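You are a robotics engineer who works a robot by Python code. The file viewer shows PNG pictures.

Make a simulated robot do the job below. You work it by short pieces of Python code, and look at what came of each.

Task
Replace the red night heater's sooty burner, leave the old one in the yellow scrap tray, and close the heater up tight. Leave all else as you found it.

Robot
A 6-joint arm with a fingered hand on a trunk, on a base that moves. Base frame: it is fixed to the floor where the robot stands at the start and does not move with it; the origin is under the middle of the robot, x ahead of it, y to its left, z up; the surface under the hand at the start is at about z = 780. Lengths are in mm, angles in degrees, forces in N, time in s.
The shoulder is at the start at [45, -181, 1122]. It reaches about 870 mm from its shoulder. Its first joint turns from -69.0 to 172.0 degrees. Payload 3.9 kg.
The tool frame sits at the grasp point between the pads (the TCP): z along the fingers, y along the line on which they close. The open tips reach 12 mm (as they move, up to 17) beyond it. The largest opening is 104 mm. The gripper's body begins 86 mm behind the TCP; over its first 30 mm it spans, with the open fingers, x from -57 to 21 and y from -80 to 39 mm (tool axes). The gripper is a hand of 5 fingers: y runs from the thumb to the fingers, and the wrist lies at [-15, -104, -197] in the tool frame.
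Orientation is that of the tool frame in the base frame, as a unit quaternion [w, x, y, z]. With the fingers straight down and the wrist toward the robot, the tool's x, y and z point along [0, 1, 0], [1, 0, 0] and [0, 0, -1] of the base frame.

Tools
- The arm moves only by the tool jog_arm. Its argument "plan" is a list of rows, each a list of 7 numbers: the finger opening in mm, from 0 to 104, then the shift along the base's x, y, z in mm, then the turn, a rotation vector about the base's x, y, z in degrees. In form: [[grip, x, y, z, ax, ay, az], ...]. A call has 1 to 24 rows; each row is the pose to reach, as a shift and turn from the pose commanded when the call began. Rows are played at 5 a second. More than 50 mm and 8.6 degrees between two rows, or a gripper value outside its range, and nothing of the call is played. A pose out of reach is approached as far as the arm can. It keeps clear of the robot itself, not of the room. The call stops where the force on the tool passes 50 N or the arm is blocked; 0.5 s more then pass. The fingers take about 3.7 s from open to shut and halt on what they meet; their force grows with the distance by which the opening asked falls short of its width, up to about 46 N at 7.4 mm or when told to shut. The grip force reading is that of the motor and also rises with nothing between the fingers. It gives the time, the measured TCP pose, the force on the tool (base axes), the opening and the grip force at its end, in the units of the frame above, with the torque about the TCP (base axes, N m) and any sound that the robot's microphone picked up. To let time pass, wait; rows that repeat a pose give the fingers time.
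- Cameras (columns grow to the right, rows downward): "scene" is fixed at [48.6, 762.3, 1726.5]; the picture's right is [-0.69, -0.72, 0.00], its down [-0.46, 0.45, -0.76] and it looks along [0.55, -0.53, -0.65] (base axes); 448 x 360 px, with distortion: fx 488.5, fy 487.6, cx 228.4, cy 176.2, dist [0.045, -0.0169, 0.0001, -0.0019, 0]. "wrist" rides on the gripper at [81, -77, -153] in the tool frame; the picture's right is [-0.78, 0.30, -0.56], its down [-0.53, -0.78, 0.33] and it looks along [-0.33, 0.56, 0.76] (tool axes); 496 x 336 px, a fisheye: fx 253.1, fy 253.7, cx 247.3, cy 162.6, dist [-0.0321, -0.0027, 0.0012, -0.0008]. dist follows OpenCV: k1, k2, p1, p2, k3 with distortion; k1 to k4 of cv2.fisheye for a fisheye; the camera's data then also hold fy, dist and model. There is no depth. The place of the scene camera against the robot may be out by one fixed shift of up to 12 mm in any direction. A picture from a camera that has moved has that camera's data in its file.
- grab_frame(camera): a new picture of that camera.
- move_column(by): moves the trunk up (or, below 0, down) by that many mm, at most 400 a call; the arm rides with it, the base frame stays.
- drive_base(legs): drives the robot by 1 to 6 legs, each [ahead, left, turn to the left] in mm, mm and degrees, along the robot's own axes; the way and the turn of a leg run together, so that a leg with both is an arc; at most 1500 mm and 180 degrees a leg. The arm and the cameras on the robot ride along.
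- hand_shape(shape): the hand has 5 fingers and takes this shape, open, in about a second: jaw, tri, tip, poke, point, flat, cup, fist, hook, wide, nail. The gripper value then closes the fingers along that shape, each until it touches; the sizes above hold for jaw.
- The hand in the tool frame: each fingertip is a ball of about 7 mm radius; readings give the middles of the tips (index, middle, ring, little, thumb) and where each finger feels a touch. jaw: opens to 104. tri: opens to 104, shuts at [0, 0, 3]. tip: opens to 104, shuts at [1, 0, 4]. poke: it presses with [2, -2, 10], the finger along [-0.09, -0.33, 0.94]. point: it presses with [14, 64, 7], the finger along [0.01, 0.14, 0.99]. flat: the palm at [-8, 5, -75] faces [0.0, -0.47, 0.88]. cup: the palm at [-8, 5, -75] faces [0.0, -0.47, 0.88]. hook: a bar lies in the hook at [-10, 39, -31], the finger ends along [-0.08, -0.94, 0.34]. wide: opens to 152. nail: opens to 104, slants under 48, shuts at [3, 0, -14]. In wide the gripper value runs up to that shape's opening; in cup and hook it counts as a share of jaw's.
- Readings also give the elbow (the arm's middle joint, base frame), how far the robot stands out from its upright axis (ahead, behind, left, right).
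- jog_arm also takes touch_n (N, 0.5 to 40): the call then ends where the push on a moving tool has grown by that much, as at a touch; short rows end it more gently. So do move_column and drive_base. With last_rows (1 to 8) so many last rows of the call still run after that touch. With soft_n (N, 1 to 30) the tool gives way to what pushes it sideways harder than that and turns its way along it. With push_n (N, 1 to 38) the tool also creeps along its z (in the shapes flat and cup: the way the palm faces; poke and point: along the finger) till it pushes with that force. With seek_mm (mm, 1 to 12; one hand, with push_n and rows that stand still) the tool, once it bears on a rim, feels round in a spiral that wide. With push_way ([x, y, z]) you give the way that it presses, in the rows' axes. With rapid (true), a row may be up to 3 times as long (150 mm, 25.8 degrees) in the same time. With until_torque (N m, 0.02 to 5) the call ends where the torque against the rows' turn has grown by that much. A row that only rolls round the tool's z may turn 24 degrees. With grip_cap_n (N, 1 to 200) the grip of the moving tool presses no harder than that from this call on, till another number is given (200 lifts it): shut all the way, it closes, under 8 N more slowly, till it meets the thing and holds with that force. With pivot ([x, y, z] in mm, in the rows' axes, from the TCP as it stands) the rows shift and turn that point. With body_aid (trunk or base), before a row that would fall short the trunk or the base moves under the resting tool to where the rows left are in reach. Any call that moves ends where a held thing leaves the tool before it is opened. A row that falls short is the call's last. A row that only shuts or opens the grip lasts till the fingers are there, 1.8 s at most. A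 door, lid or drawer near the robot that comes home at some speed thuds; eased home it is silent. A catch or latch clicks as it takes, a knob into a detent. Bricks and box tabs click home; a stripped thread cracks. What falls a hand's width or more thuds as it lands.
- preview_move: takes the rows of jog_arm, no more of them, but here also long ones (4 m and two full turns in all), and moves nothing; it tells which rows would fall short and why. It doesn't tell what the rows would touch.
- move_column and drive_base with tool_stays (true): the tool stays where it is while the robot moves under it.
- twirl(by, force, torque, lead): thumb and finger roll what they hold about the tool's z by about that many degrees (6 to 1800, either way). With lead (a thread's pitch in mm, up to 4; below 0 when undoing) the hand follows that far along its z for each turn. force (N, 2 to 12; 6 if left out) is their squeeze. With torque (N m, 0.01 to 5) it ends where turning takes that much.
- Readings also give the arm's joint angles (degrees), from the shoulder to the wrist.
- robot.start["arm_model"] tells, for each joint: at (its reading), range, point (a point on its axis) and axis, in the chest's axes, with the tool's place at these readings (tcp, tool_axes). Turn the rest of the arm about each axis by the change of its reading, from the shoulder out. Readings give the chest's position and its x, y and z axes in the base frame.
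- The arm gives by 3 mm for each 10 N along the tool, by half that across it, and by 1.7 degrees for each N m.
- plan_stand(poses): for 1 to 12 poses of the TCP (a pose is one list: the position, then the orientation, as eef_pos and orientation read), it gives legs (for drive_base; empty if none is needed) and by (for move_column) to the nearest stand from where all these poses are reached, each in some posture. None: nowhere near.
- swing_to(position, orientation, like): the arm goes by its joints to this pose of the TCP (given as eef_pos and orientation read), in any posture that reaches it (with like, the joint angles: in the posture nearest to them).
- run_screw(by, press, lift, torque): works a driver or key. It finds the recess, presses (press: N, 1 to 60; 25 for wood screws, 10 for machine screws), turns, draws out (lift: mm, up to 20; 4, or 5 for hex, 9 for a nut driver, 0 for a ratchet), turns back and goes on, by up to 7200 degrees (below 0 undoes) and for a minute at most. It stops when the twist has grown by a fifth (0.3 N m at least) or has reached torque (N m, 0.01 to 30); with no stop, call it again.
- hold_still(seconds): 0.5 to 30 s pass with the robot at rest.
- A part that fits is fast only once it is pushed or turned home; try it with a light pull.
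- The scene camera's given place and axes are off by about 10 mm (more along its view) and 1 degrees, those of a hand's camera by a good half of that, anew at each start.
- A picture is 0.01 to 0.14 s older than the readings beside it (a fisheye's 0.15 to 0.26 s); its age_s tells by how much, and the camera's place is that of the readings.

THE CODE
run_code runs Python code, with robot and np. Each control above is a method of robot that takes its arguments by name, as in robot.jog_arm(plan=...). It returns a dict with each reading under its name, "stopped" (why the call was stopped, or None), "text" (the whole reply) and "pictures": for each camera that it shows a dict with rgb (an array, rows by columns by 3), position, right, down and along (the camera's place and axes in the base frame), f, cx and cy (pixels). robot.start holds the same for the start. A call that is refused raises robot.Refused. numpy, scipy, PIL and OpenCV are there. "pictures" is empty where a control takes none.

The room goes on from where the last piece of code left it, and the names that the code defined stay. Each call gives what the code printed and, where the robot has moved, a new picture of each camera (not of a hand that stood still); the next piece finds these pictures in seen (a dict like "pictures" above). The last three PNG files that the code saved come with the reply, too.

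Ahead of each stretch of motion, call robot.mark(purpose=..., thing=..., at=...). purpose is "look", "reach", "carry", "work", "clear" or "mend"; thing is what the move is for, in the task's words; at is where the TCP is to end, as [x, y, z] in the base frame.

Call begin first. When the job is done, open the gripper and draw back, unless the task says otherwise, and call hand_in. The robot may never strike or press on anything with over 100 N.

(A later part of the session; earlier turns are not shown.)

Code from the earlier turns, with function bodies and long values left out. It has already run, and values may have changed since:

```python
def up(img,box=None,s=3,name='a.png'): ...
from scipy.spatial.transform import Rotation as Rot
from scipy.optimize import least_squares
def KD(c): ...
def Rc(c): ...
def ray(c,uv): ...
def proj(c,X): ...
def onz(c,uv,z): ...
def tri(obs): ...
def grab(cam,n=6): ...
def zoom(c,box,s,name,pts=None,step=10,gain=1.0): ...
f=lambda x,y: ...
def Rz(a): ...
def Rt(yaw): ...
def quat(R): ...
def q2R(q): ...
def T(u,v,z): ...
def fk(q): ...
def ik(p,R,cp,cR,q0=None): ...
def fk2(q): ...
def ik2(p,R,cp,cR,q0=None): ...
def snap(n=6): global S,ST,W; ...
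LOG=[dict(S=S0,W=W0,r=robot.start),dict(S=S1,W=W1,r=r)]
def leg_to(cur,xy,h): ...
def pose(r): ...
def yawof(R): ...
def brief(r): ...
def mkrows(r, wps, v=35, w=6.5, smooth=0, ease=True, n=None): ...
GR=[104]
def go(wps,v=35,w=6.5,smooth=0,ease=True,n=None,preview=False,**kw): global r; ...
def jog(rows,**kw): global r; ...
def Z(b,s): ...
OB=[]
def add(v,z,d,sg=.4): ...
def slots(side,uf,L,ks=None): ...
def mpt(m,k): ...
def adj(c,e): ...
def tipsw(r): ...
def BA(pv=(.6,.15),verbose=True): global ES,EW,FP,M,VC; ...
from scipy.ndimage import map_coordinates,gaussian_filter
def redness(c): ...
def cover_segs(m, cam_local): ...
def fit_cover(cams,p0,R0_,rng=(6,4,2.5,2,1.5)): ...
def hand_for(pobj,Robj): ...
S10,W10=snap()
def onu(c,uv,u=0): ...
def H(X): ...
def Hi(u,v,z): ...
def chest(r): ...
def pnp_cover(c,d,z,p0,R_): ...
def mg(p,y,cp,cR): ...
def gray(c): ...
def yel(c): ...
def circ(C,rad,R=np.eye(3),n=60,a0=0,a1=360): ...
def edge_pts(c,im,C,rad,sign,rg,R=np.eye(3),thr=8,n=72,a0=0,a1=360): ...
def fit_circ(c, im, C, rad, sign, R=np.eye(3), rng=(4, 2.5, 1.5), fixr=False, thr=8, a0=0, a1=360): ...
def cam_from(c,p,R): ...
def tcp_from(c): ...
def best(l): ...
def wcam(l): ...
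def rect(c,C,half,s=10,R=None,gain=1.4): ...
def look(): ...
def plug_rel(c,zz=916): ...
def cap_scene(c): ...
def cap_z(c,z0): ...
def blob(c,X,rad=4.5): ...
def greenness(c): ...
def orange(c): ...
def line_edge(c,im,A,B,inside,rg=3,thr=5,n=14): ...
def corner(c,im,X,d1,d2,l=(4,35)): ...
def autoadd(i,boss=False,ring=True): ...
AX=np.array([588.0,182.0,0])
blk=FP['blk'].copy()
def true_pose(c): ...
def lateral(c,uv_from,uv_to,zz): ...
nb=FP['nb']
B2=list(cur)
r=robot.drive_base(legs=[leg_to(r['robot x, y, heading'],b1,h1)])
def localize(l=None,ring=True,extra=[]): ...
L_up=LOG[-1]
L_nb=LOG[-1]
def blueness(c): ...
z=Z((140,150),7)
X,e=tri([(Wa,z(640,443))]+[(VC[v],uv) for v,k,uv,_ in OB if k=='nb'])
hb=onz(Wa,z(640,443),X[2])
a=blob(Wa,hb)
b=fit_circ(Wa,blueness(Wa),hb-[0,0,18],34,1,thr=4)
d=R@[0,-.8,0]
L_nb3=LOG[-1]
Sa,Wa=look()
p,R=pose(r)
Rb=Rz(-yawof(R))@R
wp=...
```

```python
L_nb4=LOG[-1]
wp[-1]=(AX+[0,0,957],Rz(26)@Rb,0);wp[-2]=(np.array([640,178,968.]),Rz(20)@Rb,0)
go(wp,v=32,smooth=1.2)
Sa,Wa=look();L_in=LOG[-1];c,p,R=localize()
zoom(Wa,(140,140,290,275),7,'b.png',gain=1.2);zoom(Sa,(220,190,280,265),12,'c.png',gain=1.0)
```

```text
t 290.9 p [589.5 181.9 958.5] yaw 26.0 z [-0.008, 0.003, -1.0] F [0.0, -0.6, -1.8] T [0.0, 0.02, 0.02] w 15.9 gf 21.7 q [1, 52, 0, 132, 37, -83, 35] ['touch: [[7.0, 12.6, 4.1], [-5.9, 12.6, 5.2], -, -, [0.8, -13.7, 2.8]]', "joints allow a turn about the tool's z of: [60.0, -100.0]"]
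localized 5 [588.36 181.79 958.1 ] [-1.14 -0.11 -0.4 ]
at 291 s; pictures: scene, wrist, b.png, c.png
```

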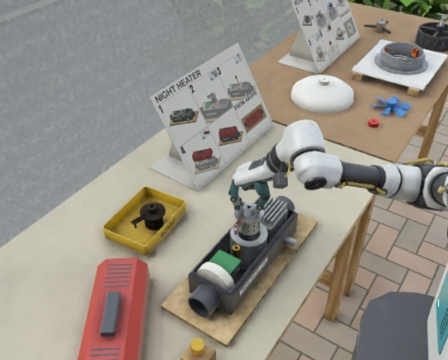

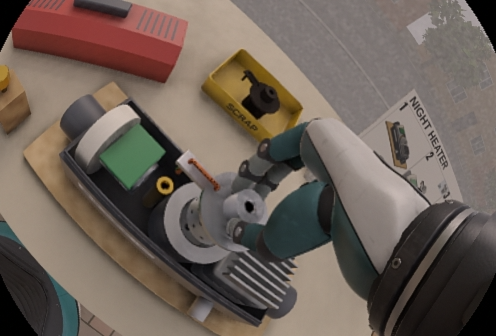

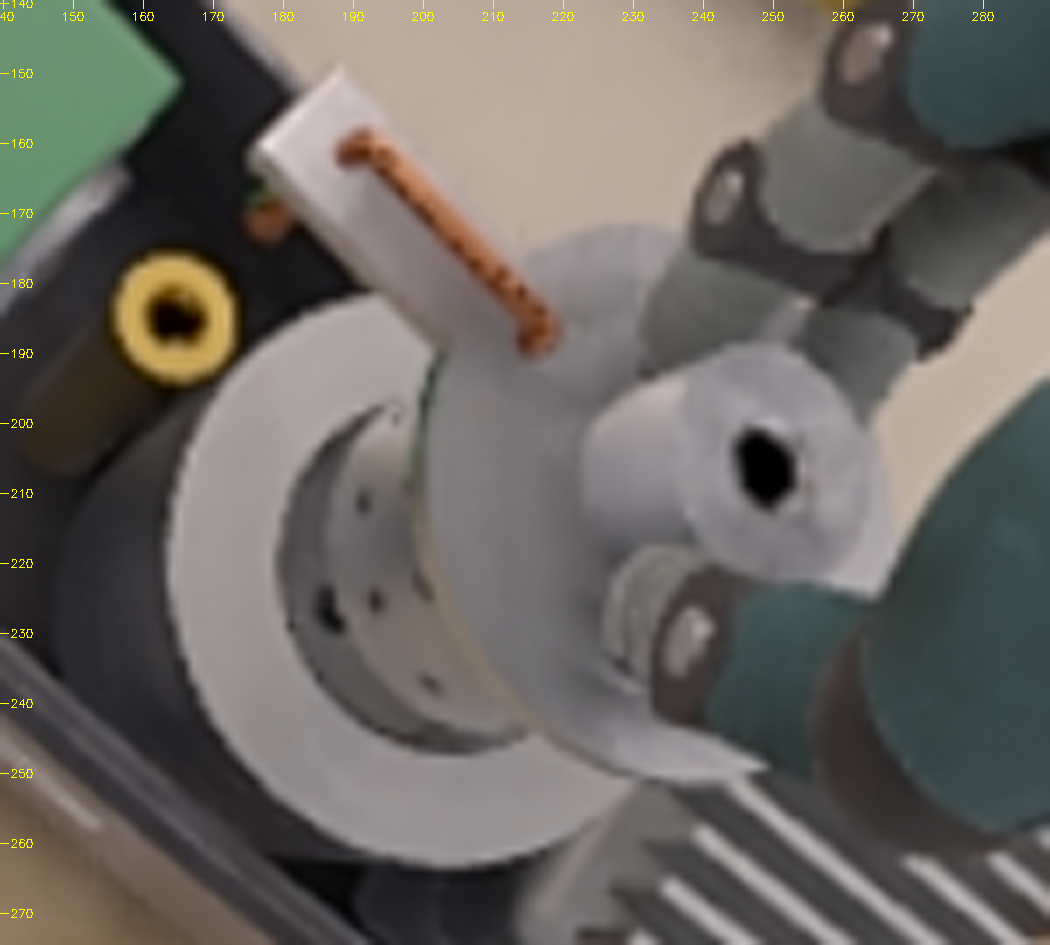

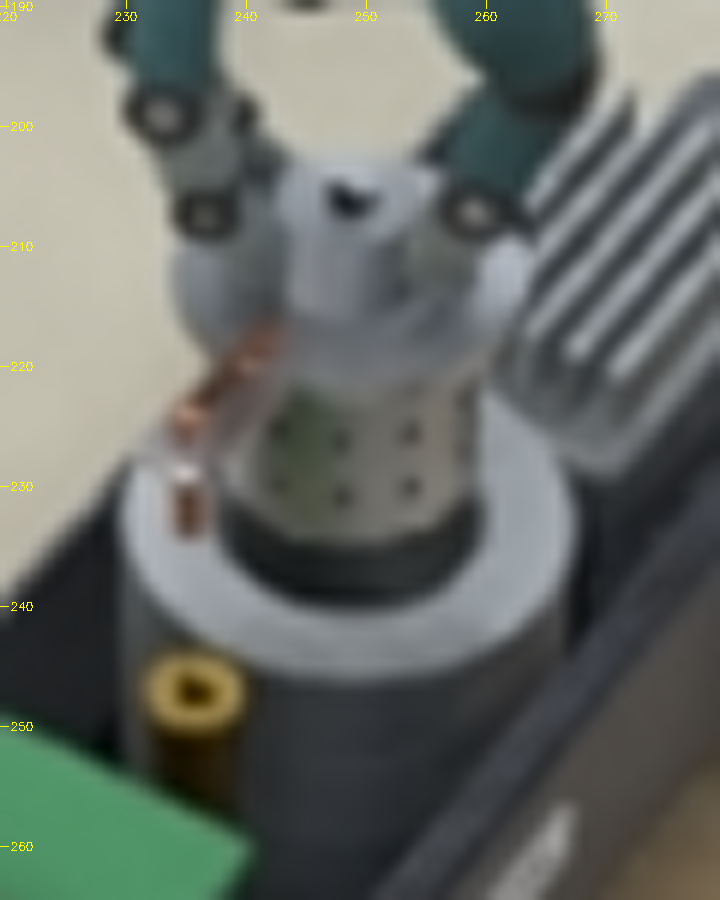

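```python
cu,pu,Ru=localize(L_up);Se=adj(L_nb['S'],ES)
for cc in (cu,c,Se):
    b=fit_circ(cc,gray(cc),FP['ch'],27,-1,rng=(2,1.5,1.2));print('bore',b[0],b[1])
so=[]
for cc in (cu,c,Se):
    b=fit_circ(cc,yel(cc),AX+Rz(M['yaw'])@[0,55,876],9.5,1,rng=(3,2,1.5) if cc is not Se else (2,1.2));print('sock',b[0],b[1]);so.append((cc,proj(cc,b[0])))
SOCK,e=tri(so);print(SOCK,e,Rz(-M['yaw'])@(SOCK-AX),blob(c,SOCK,4)[1])
# burner model from the upright view
c3=wcam(L_nb3);z=Z((150,140),7);top=onz(c3,z(698,472),846.3)
def oncyl(cc,uv,C,rad):
    d=ray(cc,uv);o=(cc['position']-C)[:2];a=d[:2]@d[:2];b=o@d[:2];t=(-b-np.sqrt(b*b-a*(o@o-rad*rad)))/a;return cc['position']+t*d
bb=fit_circ(c3,gray(c3),top-[0,0,68],26,1,a0=10,a1=120,thr=3,rng=(2.5,1.5),fixr=True);print('bottom',bb[0]-top)
BM={'top':top,'aL':onz(c3,z(172,172),828.3),'aR':onz(c3,z(257,89),828.3),'pe':onz(c3,z(281,167),833),'pi':onz(c3,z(465,346),833),'pin':onz(c3,z(195,237),807),'h1':oncyl(c3,z(305,511),top,26),'h2':oncyl(c3,z(319,610),top,26),'h3':oncyl(c3,z(376,689),top,26)}
BM={k:v-top for k,v in BM.items()};yb=np.degrees(np.arctan2(*BM['pin'][1::-1]));BM={k:Rz(-yb)@v for k,v in BM.items()}
print(yb,BM)
def fit_burner(obs,p0,R0_):
    def res(x):
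        R_=Rot.from_rotvec(x[3:],degrees=True).as_matrix()@R0_
        return np.concatenate([(proj(cc,R_@BM[k]+p0+x[:3])-u)/sg for cc,k,u,sg in obs])
    s=least_squares(res,np.zeros(6));Rr=Rot.from_rotvec(s.x[3:],degrees=True).as_matrix()@R0_;pp=p0+s.x[:3]
    print('top',pp,'ypr',Rot.from_matrix(Rr).as_euler('ZYX',degrees=True),'axis',Rr[:,2].round(3).tolist(),'bottom',pp+Rr@[0,0,-68],'pin',pp+Rr@BM['pin'],'rms',np.sqrt(np.mean(s.fun**2)));return pp,Rr
z=Z((140,140),7);zs=Z((220,190),12)
ow=[(c,k,z(*u),.3) for k,u in dict(top=(773,462),aL=(251,147),aR=(340,66),pe=(365,145),pi=(543,328),pin=(266,221),h1=(363,502),h2=(375,601),h3=(431,684)).items()]
os_=[(Sa,k,zs(*u),.3) for k,u in dict(top=(350,200),pe=(188,412),pin=(189,527)).items()]
fit_burner(ow,p+[0,0,4],Rz(102.6));pb_,Rb_=fit_burner(ow+os_,p+[0,0,4],Rz(102.6))
```

```text
localized 5 [587.57 182.77 959.92] [ 0.27 -0.23 -1.28]
bore [587.58 181.39 879.13] 27.60591875679927
bore [587.54 181.94 879.13] 27.323527671051078
bore [587.61 182.45 879.13] 26.622616971209776
sock [576.77 236.51 876.  ] 9.358933742085275
sock [576.78 236.38 876.  ] 9.275192584392084
sock [576.93 235.37 876.  ] 9.593648149866887
[576.1  236.36 877.53] [array([0. , 0.1]), array([-0.1, -0. ]), array([-0., -0.])] [  0.22  55.65 877.53] 4.699536555991121
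bottom [ -1.38  -2.33 -68.  ]
6.8157852079328585 {'top': array([0., 0., 0.]), 'aL': array([ 63.84,   6.34, -18.  ]), 'aR': array([ 62.83,  -8.89, -18.  ]), 'pe': array([ 55.26,  -0.91, -13.3 ]), 'pi': array([ 26.53,   0.14, -13.3 ]), 'pin': array([ 55.96,   0.  , -39.3 ]), 'h1': array([ 22.32,  13.34, -50.41]), 'h2': array([ 13.29,  22.35, -51.07]), 'h3': array([  1.3 ,  25.97, -50.83])}
top [589.73 182.23 962.95] ypr [103.62  -2.06   3.27] axis [0.064, -0.021, 0.998] bottom [585.38 183.69 895.1 ] pin [574.04 237.42 925.75] rms 0.7088244245384226
top [589.91 182.26 962.61] ypr [103.44  -1.94   3.36] axis [0.065, -0.019, 0.998] bottom [585.5  183.57 894.77] pin [574.36 237.41 925.3 ] rms 0.9766954110602215
at 291 s; pictures: none, as the robot has not moved
```

```python
AX=np.array([587.8,181.9,0]);YS=np.degrees(np.arctan2(*(SOCK-AX)[1::-1]));print(YS)
rv=Rot.from_matrix(Rz(YS)@Rb_.T).as_rotvec(degrees=True);d=(AX-pb_)[:2];print(rv,d)
rows=[[0,*(d*s),-k,*(rv*s)] for s,k in ((.4,1),(.8,3),(1,6),(1,10),(1,14),(1,18),(1,22),(1,27),(1,32),(1,37),(1,40))]
jog(rows,pivot=(pb_-p).tolist(),touch_n=3.5)
Sa,Wa=look();c,p,R=localize()
zoom(Wa,(150,140,290,275),7,'b.png',gain=1.2);zoom(Sa,(220,200,280,265),14,'c.png',gain=1.0)
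```

```text
102.12018213707583
[-1.15 -3.71 -1.38] [-2.11 -0.36]
t 293.5 p [585.8 181.7 917.5] yaw 24.9 z [0.064, -0.019, -0.998] F [-0.1, -0.5, -1.8] T [-0.02, -0.02, -0.02] w 15.2 gf 22.3 q [-3, 40, 0, 130, 23, -81, 28] ['touch: [[5.8, 12.3, 3.9], [-6.5, 12.6, 4.1], -, -, [2.1, -13.3, 3.0]]', "joints allow a turn about the tool's z of: [90.0, -100.0]"]
localized 5 [586.12 180.95 918.04] [ 0.32 -0.75  0.54]
at 294 s; pictures: scene, wrist, b.png, c.png
```

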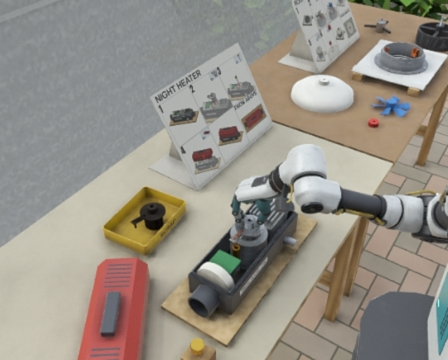

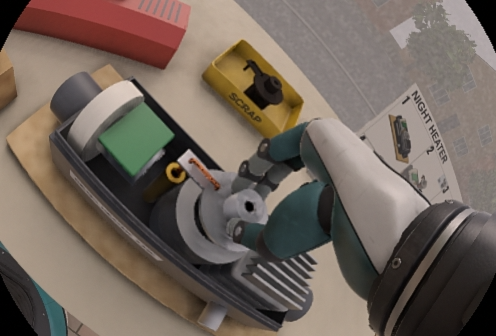

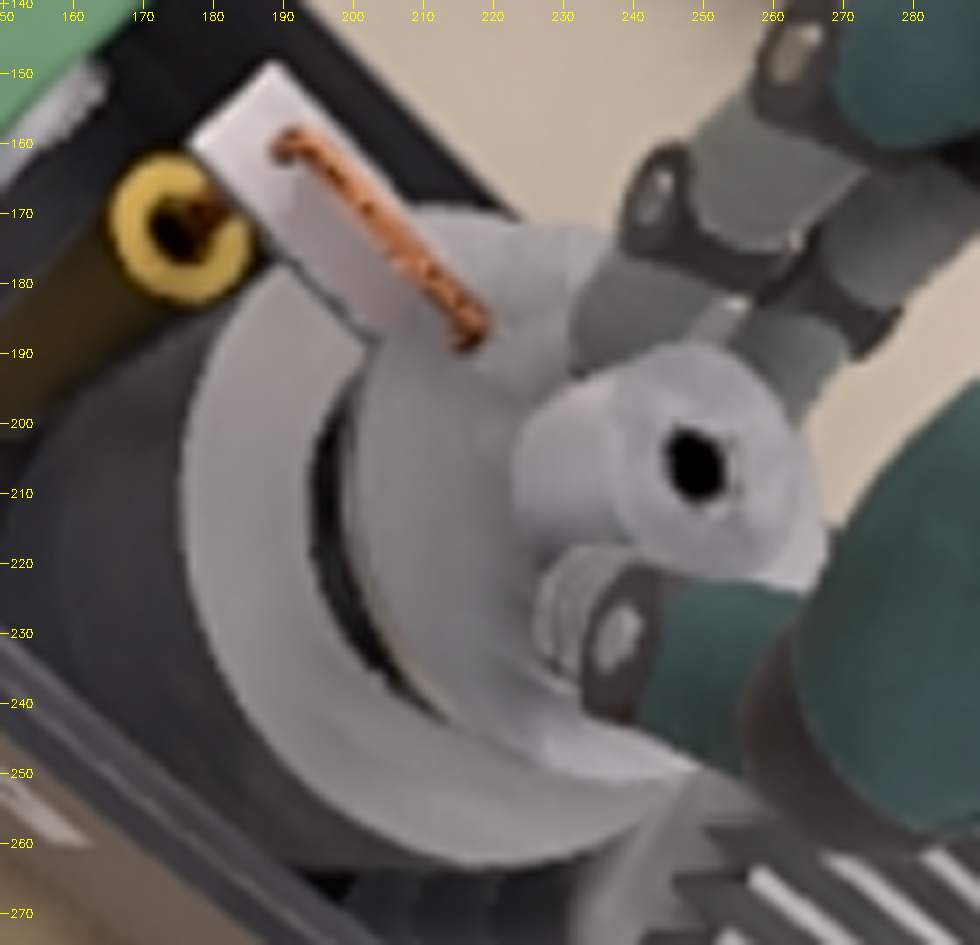

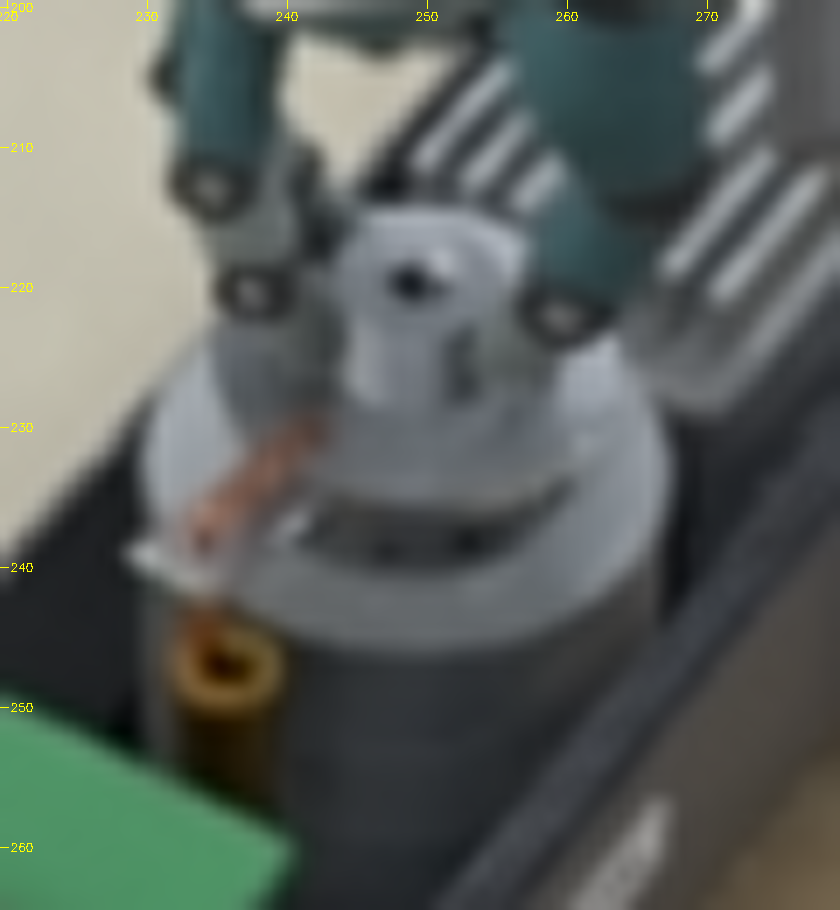

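```python
z=Z((150,140),7);zs=Z((220,200),14)
ow=[(c,k,z(*u),.3) for k,u in dict(top=(704,462),aL=(188,142),aR=(274,58),pe=(299,141),pi=(475,325),pin=(203,211)).items()]
os_=[(Sa,k,zs(*u),.3) for k,u in dict(top=(418,280),pe=(208,520),pin=(204,632)).items()]
pb_,Rb_=fit_burner(ow+os_,p+[0,0,4],Rz(102.6))
pin,e=tri([(c,z(203,211)),(Sa,zs(204,632))]);sk,e2=tri([(c,z(180,228)),(Sa,zs(226,665))]);print(pin,e,sk,e2,Rz(-12.5)@(sk-pin))
a=fit_circ(c,gray(c),pb_+[0,0,-18],34,1,R=Rb_,rng=(2,1.5),fixr=True);print(a[0])
```

```text
top [587.68 181.49 922.22] ypr [102.44   0.16  -3.45] axis [-0.059, -0.01, 0.998] bottom [591.72 182.19 854.35] pin [577.96 236.53 882.84] rms 1.6295732021434657
[579.63 236.52 881.93] [array([ 1.3, -1.1]), array([0.4, 0.5])] [575.86 236.39 878.46] [array([ 0., -0.]), array([0., 0.])] [-3.7   0.69 -3.47]
[586.64 182.02 904.17]
at 294 s; pictures: none, as the robot has not moved
```

```python
piv=(AX+[0,0,885]-p).tolist()
jog([[0,0,.2,-.5,.1,.6,1.6],[0,0,.3,-1.5,.2,1.0,2.6]]+[[0,0,.3,-k,.2,1.0,2.6] for k in (3,4.5,6,7.5,9,11)],pivot=piv,touch_n=3)
Sa,Wa=look();c,p,R=localize()
zoom(Wa,(150,140,290,275),7,'b.png',gain=1.2);zoom(Sa,(220,200,280,265),14,'c.png',gain=1.0)
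```

```text
t 295.6 p [587.2 182.9 905.9] yaw 27.4 z [0.046, -0.016, -0.999] F [0.0, -0.5, -2.1] T [-0.02, -0.05, -0.02] w 15.1 gf 21.6 q [-4, 42, 0, 129, 26, -79, 26] ['touch: [[6.6, 11.7, 3.5], [-6.7, 12.4, 5.9], -, -, [1.7, -12.6, 3.1]]', "joints allow a turn about the tool's z of: [90.0, -100.0]"]
localized 5 [587.55 181.4  906.57] [ 0.35 -1.5   0.67]
at 296 s; pictures: scene, wrist, b.png, c.png
```

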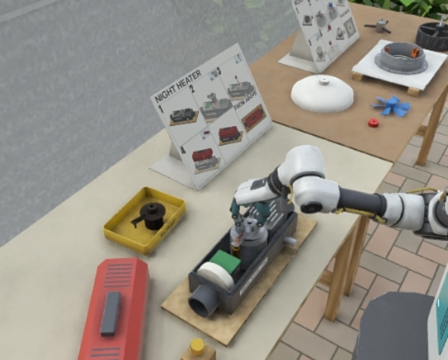

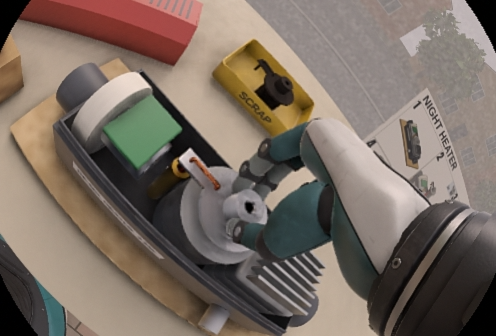

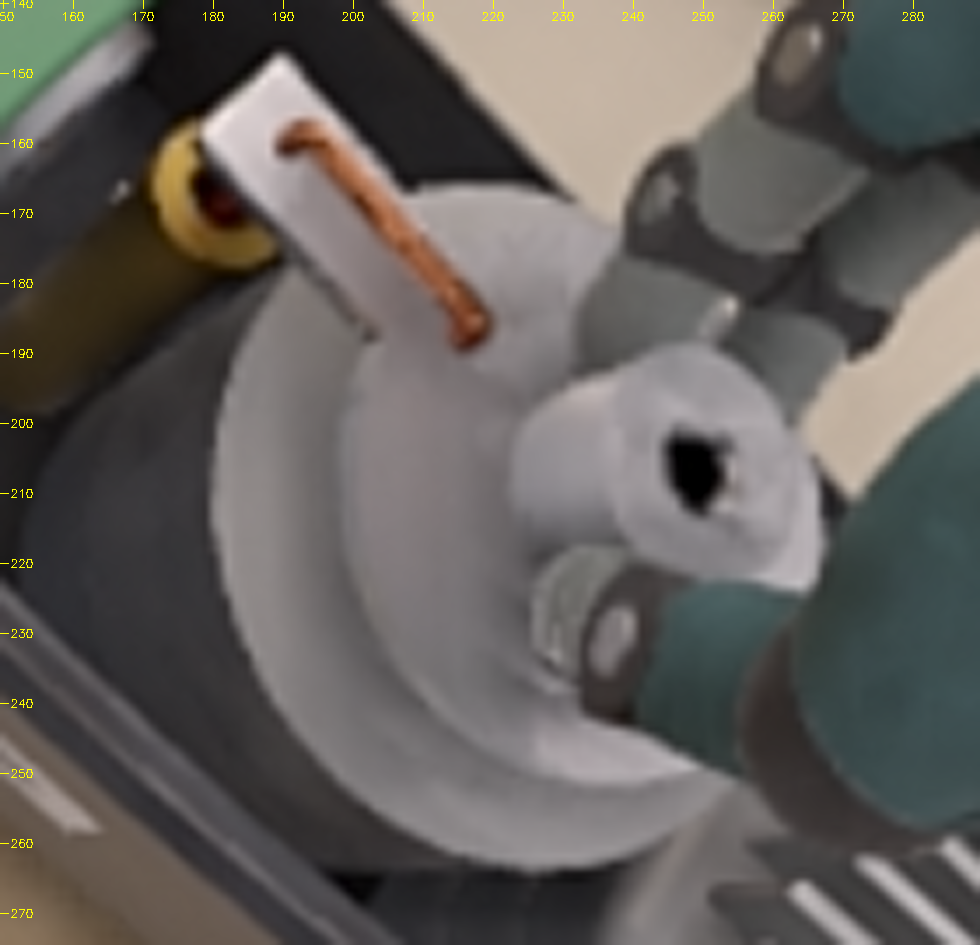

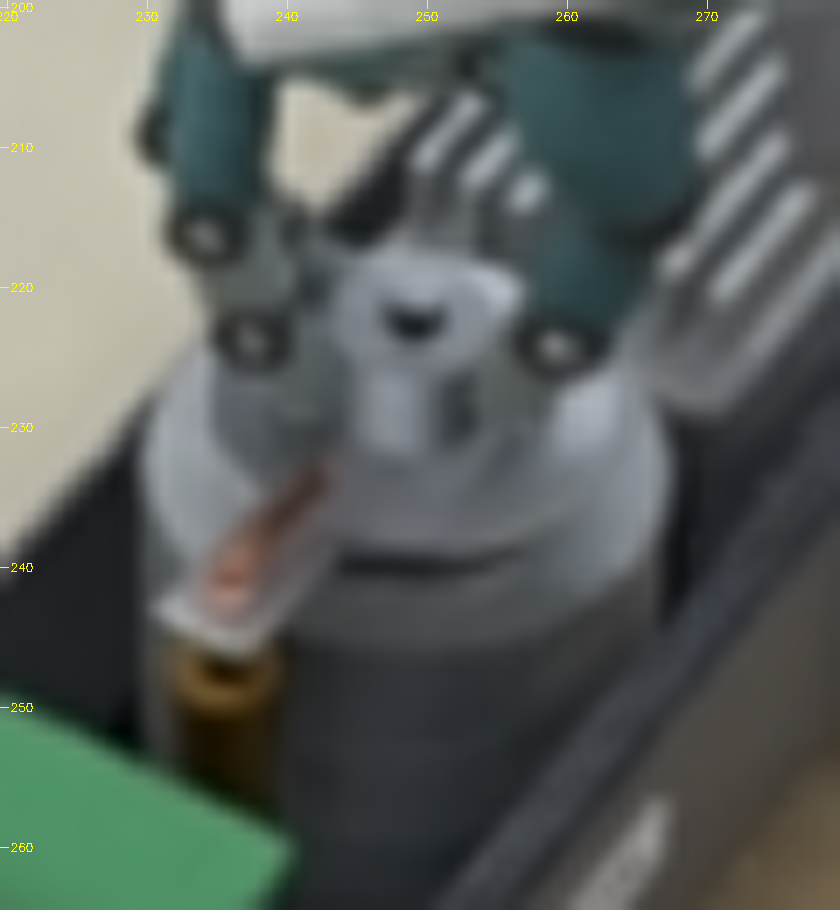

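```python
robot.mark(purpose='work',thing="new burner",at=(AX+[0,0,895]).tolist())
jog([[0,0,0,-k,0,0,0] for k in (2,4.5,7,9,10.5,12,13,14,15)],touch_n=10)
Sa,Wa=look();c,p,R=localize()
zoom(Wa,(150,140,290,275),7,'b.png',gain=1.2,pts=proj(c,np.r_[circ(AX+[0,0,900],13,n=24),circ(AX+[0,0,882],34,n=36)]));zoom(Sa,(220,200,280,265),14,'c.png',gain=1.0)
```

```text
t 297.6 p [586.6 182.1 895.8] yaw 27.4 z [0.053, -0.016, -0.998] F [0.4, -0.7, 5.7] T [-0.01, 0.0, 0.02] w 15.3 gf 22.2 q [-5, 39, 0, 127, 24, -77, 24] ['touch: [[7.3, 12.2, 2.8], [-6.0, 12.3, 5.8], -, -, [1.0, -12.6, 2.8]]', "joints allow a turn about the tool's z of: [90.0, -100.0]"]
localized 5 [587.02 182.32 895.56] [ 0.42  0.22 -0.24]
at 298 s; pictures: scene, wrist, b.png, c.png
```

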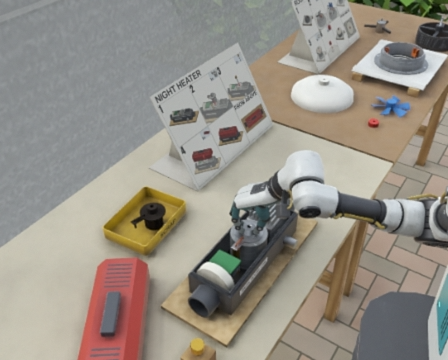

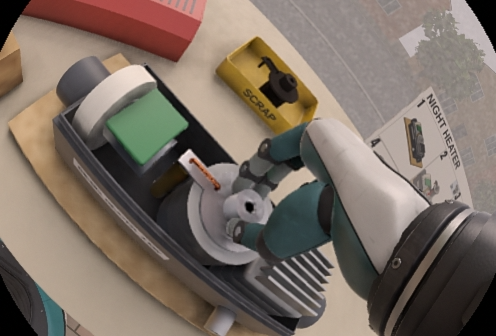

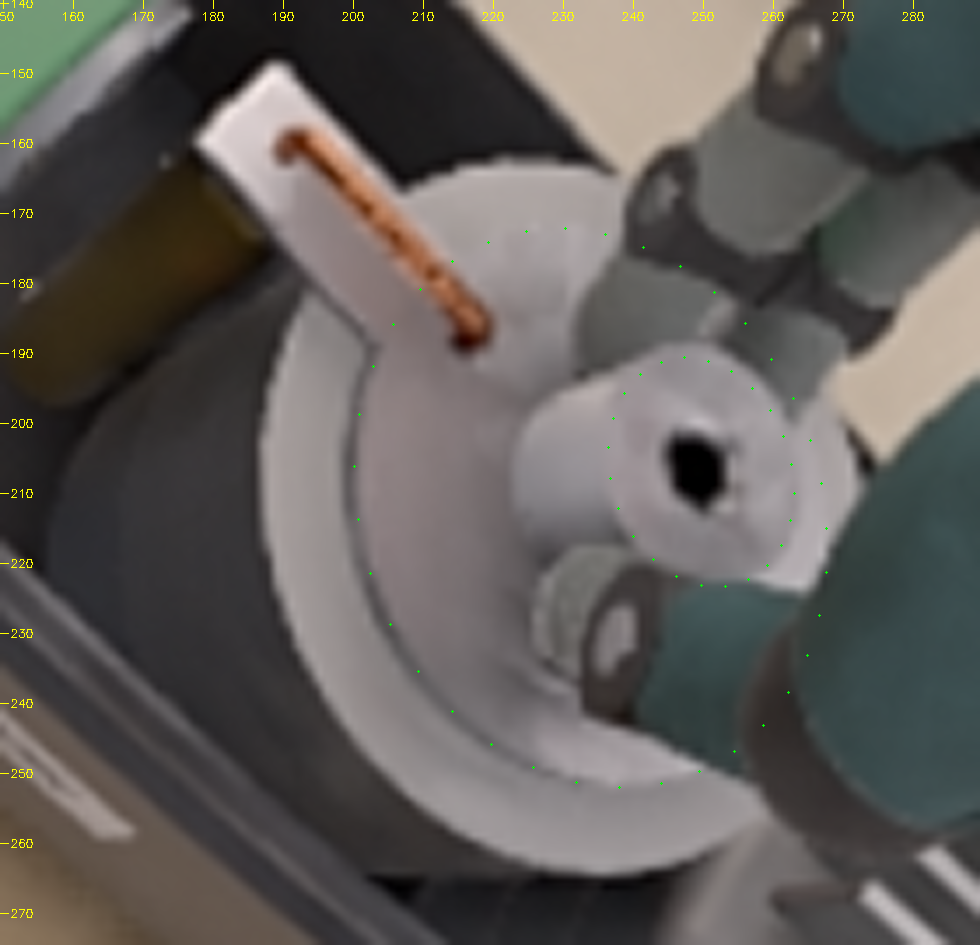

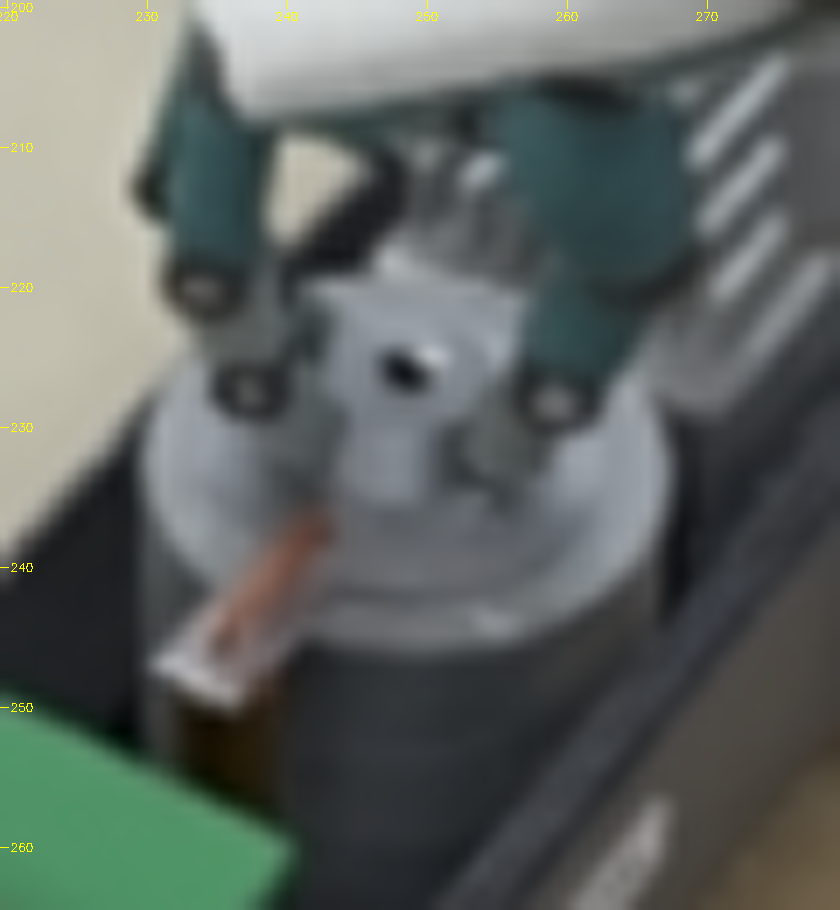

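```python
B1=list(r['robot x, y, heading']);p,R=pose(r)
robot.mark(purpose='clear',thing="new burner",at=(p+[0,0,42]).tolist())
jog([[0,0,0,2,0,0,0],[42,0,0,2,0,0,0],[46,0,0,10,0,0,0],[52,0,0,26,.3,1,0],[58,0,0,44,.9,2.8,0]])
Sa,Wa=look();c,p,R=localize();L_new=LOG[-1]
zoom(Wa,(130,150,280,290),7,'a.png',gain=1.0,pts=proj(c,np.r_[circ(AX+[0,0,900],13,n=24),circ(AX+[0,0,882],34,n=36)]))
robot.mark(purpose='reach',thing="glow plug",at=[454,460,871])
r=robot.hand_shape(shape='tip');GR[0]=104
r=robot.drive_base(legs=[leg_to(r['robot x, y, heading'],B2[:2],B2[2])]);brief(r);print(r['robot x, y, heading'])
Sa,Wa=look();p,R=pose(r)
a=fit_circ(Wa,yel(Wa),np.r_[blk[:2],875],13.4,1);print(a[0],a[1])
go([(np.r_[blk[:2]*.85+p[:2]*.15,925],Rt(70),46),(np.r_[blk[:2],897],Rt(75),42)],v=18,w=4.5,smooth=1)
Sa,Wa=look();p,R=pose(r)
a=fit_circ(Wa,yel(Wa),np.r_[blk[:2],875],13.4,1);print(a[0],a[1],a[3])
zoom(Wa,(170,170,280,270),9,'b.png',pts=a[2]);zoom(Sa,(175,315,220,360),18,'c.png',step=5)
```

```text
t 300.0 p [586.  182.9 936.6] yaw 27.3 z [-0.006, 0.001, -1.0] F [-0.2, 0.3, -0.5] T [0.0, 0.0, -0.01] w 56.5 gf 0.0 q [-2, 49, 0, 131, 34, -81, 32] ["joints allow a turn about the tool's z of: [70.0, -100.0]"]
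localized 5 [585.99 182.42 936.2 ] [-0.01 -0.48 -0.4 ]
t 302.4 p [568.  359.5 935.8] yaw 45.6 z [-0.006, 0.0, -1.0] F [0.1, 0.2, -1.3] T [0.01, -0.02, 0.0] w 98.4 gf 0.1 q [-2, 49, 0, 130, 34, -81, 32] []
[26.7, 277.0, 48.3]
[456.78 458.51 875.  ] 12.724398160397055
t 305.1 p [454.8 459.8 895.9] yaw 75.2 z [-0.001, -0.004, -1.0] F [-1.0, -0.4, -0.4] T [0.01, -0.01, 0.02] w 38.8 gf 0.0 q [8, 4, 0, 129, 20, -100, -16] ["joints allow a turn about the tool's z of: [10.0, -60.0]"]
[455.45 460.08 875.  ] 12.82803834244175 0.27988845529541706
at 305 s; pictures: scene, wrist, a.png, b.png, c.png
```

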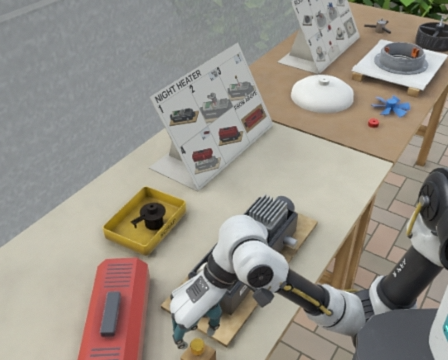

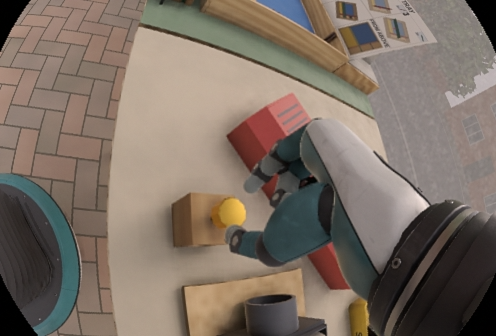

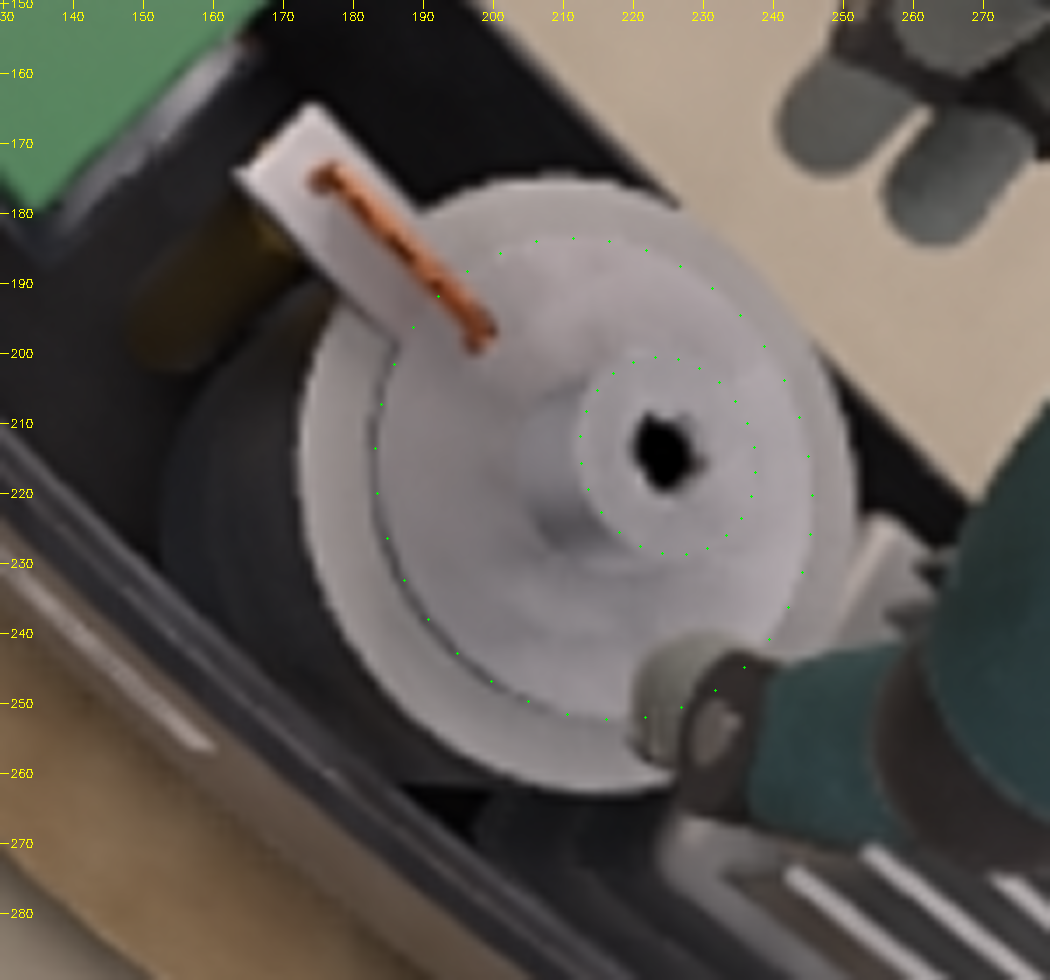

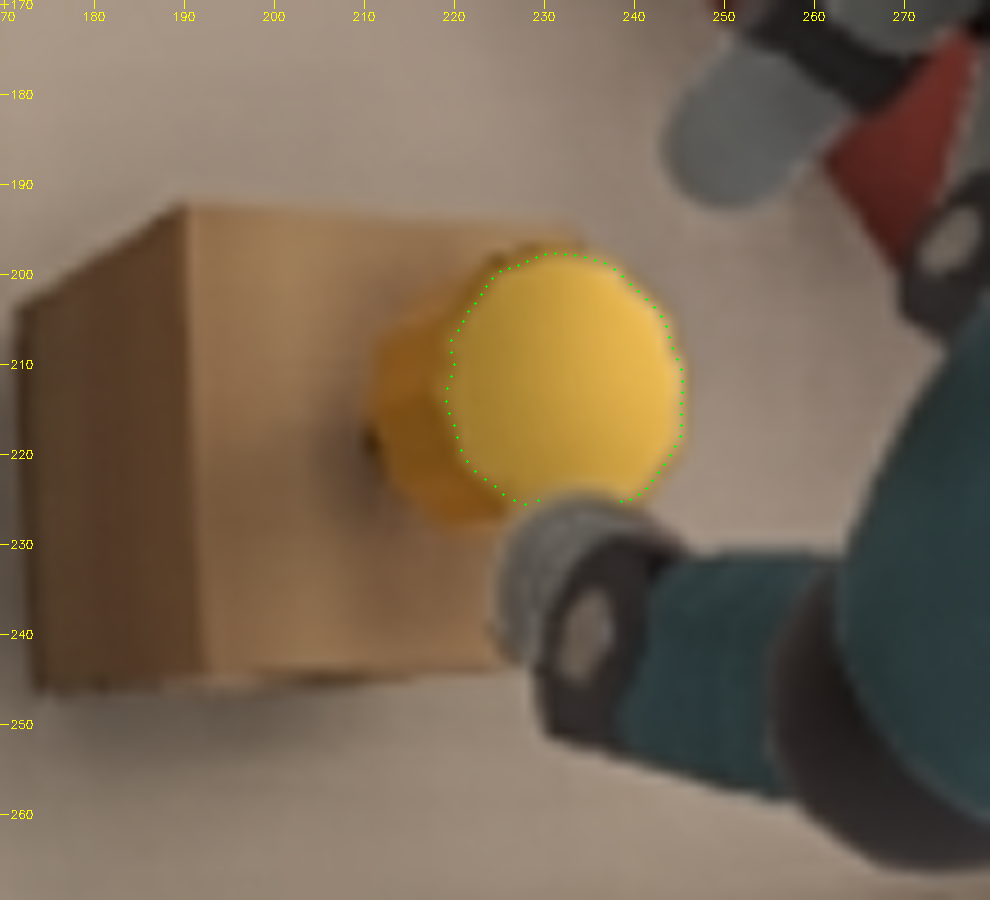

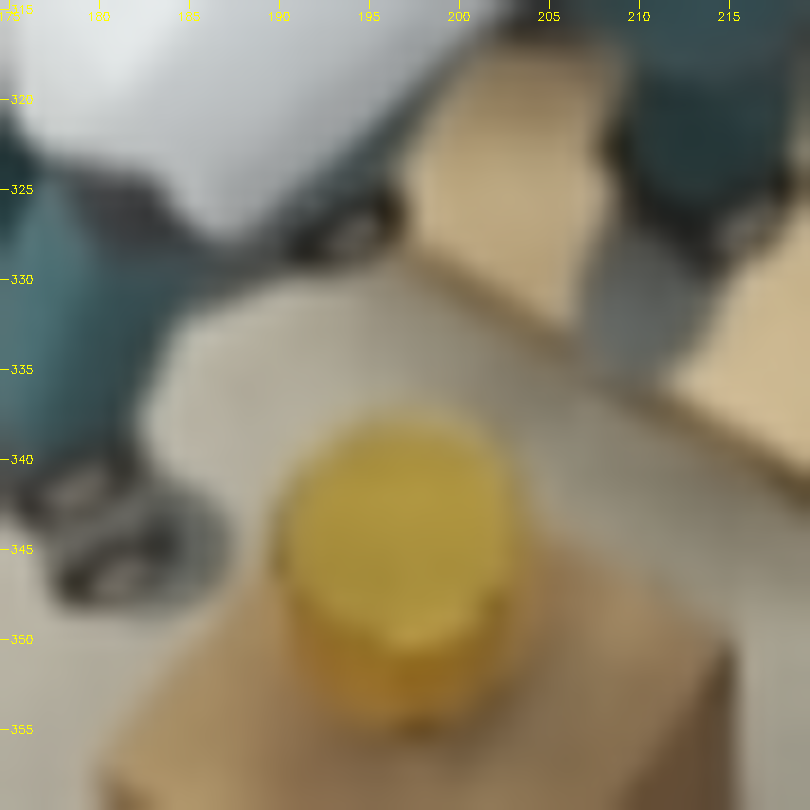

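```python
d=np.array([.6,.3,-25])
jog([[37,*(d*k),0,0,0] for k in (.2,.55,.87,1)])
Sa,Wa=look();p,R=pose(r)
a=fit_circ(Wa,yel(Wa),np.r_[blk[:2],875],13.4,1);e=R.T@(a[0]-p);print(e,a[1])
d=R@[e[0],e[1],0] if np.hypot(e[0],e[1])>.6 else np.zeros(3)
jog([[32,*d,0,0,0],[0,*d,0,0,0]],grip_cap_n=12)
Sa,Wa=look();p,R=pose(r);a=fit_circ(Wa,yel(Wa),np.r_[blk[:2],875],13.4,1);e=R.T@(a[0]-p);print(e,a[1])
zoom(Wa,(170,170,280,270),8,'a.png')
if abs(e[0])<2 and r['gripper_width']>17:
    robot.mark(purpose='carry',thing="glow plug",at=(AX+[0,0,917]).tolist())
    jog([[0,0,0,k,0,0,0] for k in (3,8,14,21,28,35,42,49,56,63,70,77)],touch_n=6)
    Sa,Wa=look();zoom(Wa,(165,180,275,260),9,'b.png');zoom(Sa,(175,305,220,360),16,'c.png',step=5)
```

```text
t 306.4 p [454.7 460.2 870.7] yaw 75.2 z [-0.001, -0.004, -1.0] F [-0.9, 0.0, -0.6] T [0.01, -0.01, 0.0] w 36.8 gf 0.1 q [6, 4, 0, 127, 19, -96, -18] ["joints allow a turn about the tool's z of: [10.0, -60.0]"]
[ 4.45 -1.1  -4.3 ] 14.90699406757085
t 308.1 p [449.8 460.3 872. ] yaw 75.1 z [-0.0, -0.002, -1.0] F [0.2, 0.0, 0.1] T [0.03, 0.04, -0.03] w 23.4 gf 6.1 q [5, 3, 0, 128, 18, -96, -19] ['touch: [[-2.3, 12.9, 4.1], -, -, -, [-2.8, -10.4, 2.5]]', "joints allow a turn about the tool's z of: [10.0, -60.0]"]
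[-7.58  1.69 -3.  ] 12.880373800849846
at 308 s; pictures: scene, wrist, a.png
```

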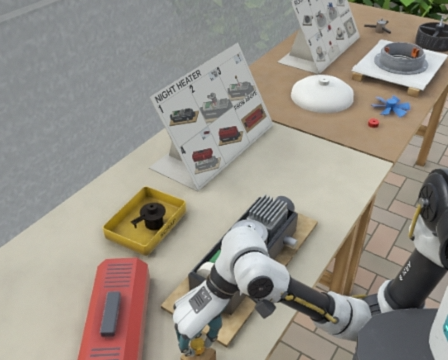

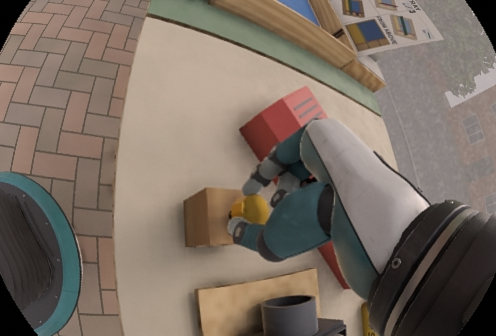

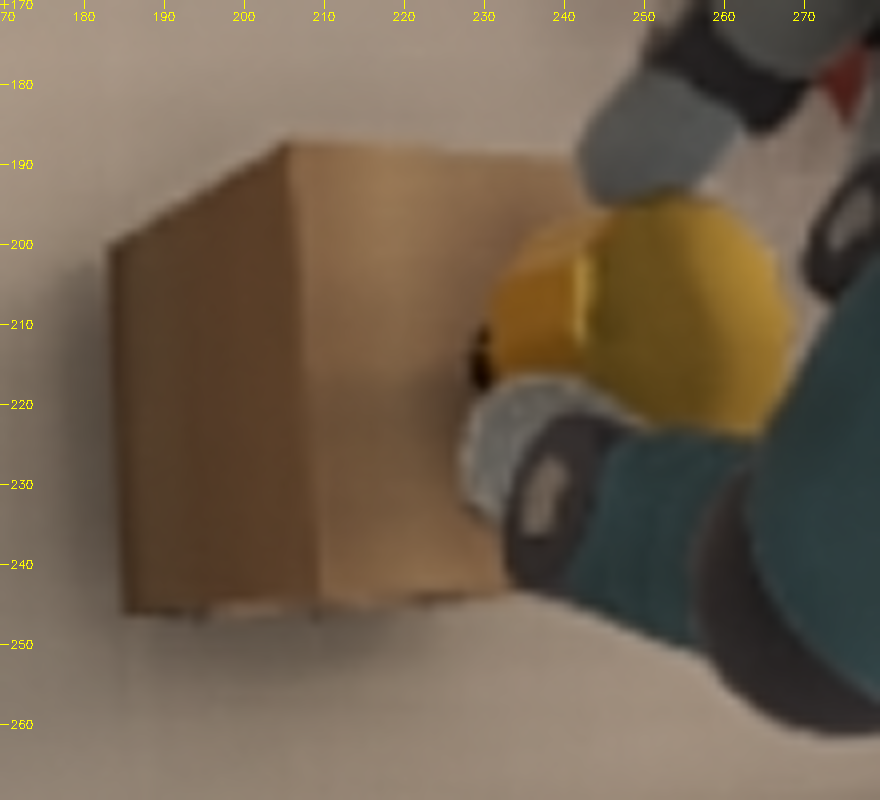

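```python
robot.mark(purpose='mend',thing="glow plug",at=[456,460,871])
d=R@[-6.3,1.3,0]
jog([[36,0,0,0,0,0,0],[36,*(d*.6),0,0,0],[34,*d,0,0,0]])
Sa,Wa=look();p,R=pose(r);a=fit_circ(Wa,yel(Wa),p+[0,0,3.8],13.2,1,rng=(3,2,1.5),fixr=True);e=R.T@(a[0]-p);print(e,a[1])
zoom(Wa,(190,170,280,250),10,'a.png',pts=proj(Wa,circ(p+[0,0,3.8],13.2)))
```

```text
t 310.0 p [455.3 459.2 871.5] yaw 75.1 z [-0.001, -0.004, -1.0] F [0.5, 1.2, -0.3] T [0.01, 0.01, -0.03] w 30.5 gf 0.2 q [6, 4, 0, 127, 20, -95, -18] ["joints allow a turn about the tool's z of: [10.0, -60.0]"]
[-0.68  0.72 -3.8 ] 13.2
at 310 s; pictures: scene, wrist, a.png
```

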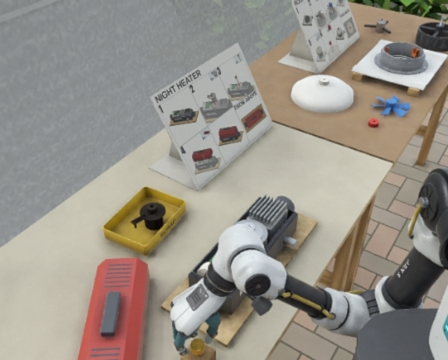

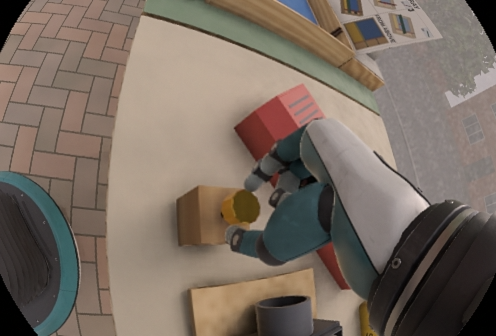

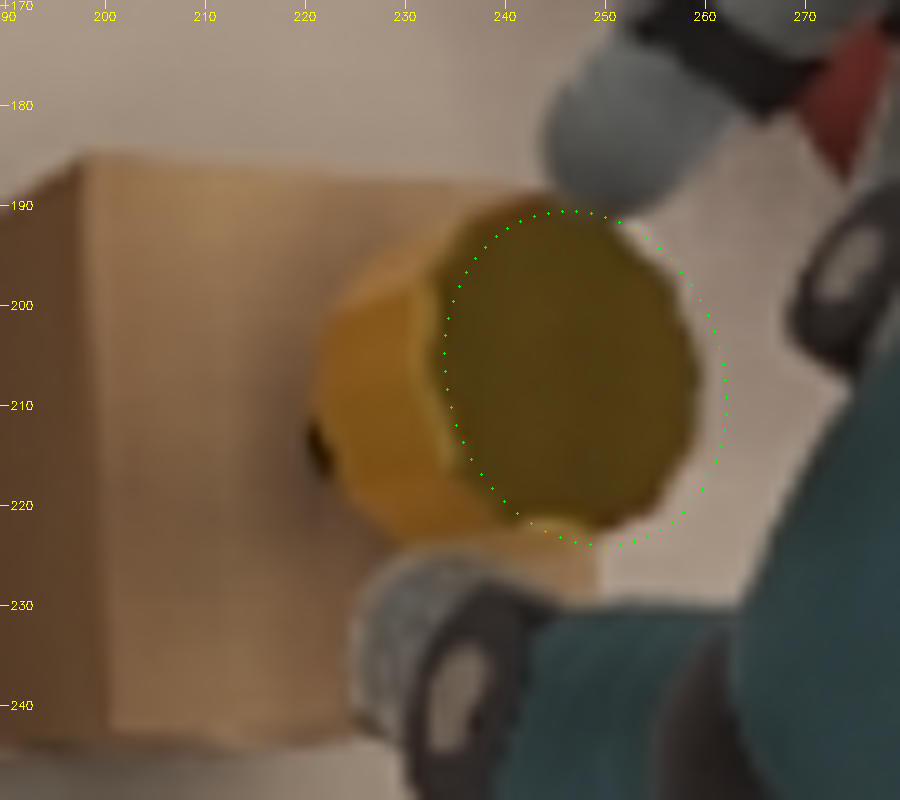

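```python
e=R.T@(onz(Wa,(245.1,205.7),p[2]+3.8)-p);print(e)
d=R@[2.1,0.1,0]
jog([[30,*d,0,0,0],[30,*d,0,0,0],[0,*d,0,0,0]],grip_cap_n=12)
Sa,Wa=look();p,R=pose(r)
zoom(Wa,(190,170,280,250),10,'a.png',pts=proj(Wa,circ(p+[0,0,3.8],13.2)))
```

```text
[ 3.29 -0.48 -3.8 ]
t 311.7 p [454.9 460.1 871.1] yaw 75.1 z [-0.001, -0.004, -1.0] F [-0.5, -0.8, -0.2] T [-0.01, 0.01, 0.0] w 21.9 gf 11.9 q [6, 4, 0, 127, 19, -95, -18] ['mean force: [0.07, 0.04, 0.04]', 'touch: [[1.3, 12.9, 3.8], -, -, -, [0.1, -14.3, 3.3]]', "joints allow a turn about the tool's z of: [10.0, -60.0]"]
at 312 s; pictures: scene, wrist, a.png
```

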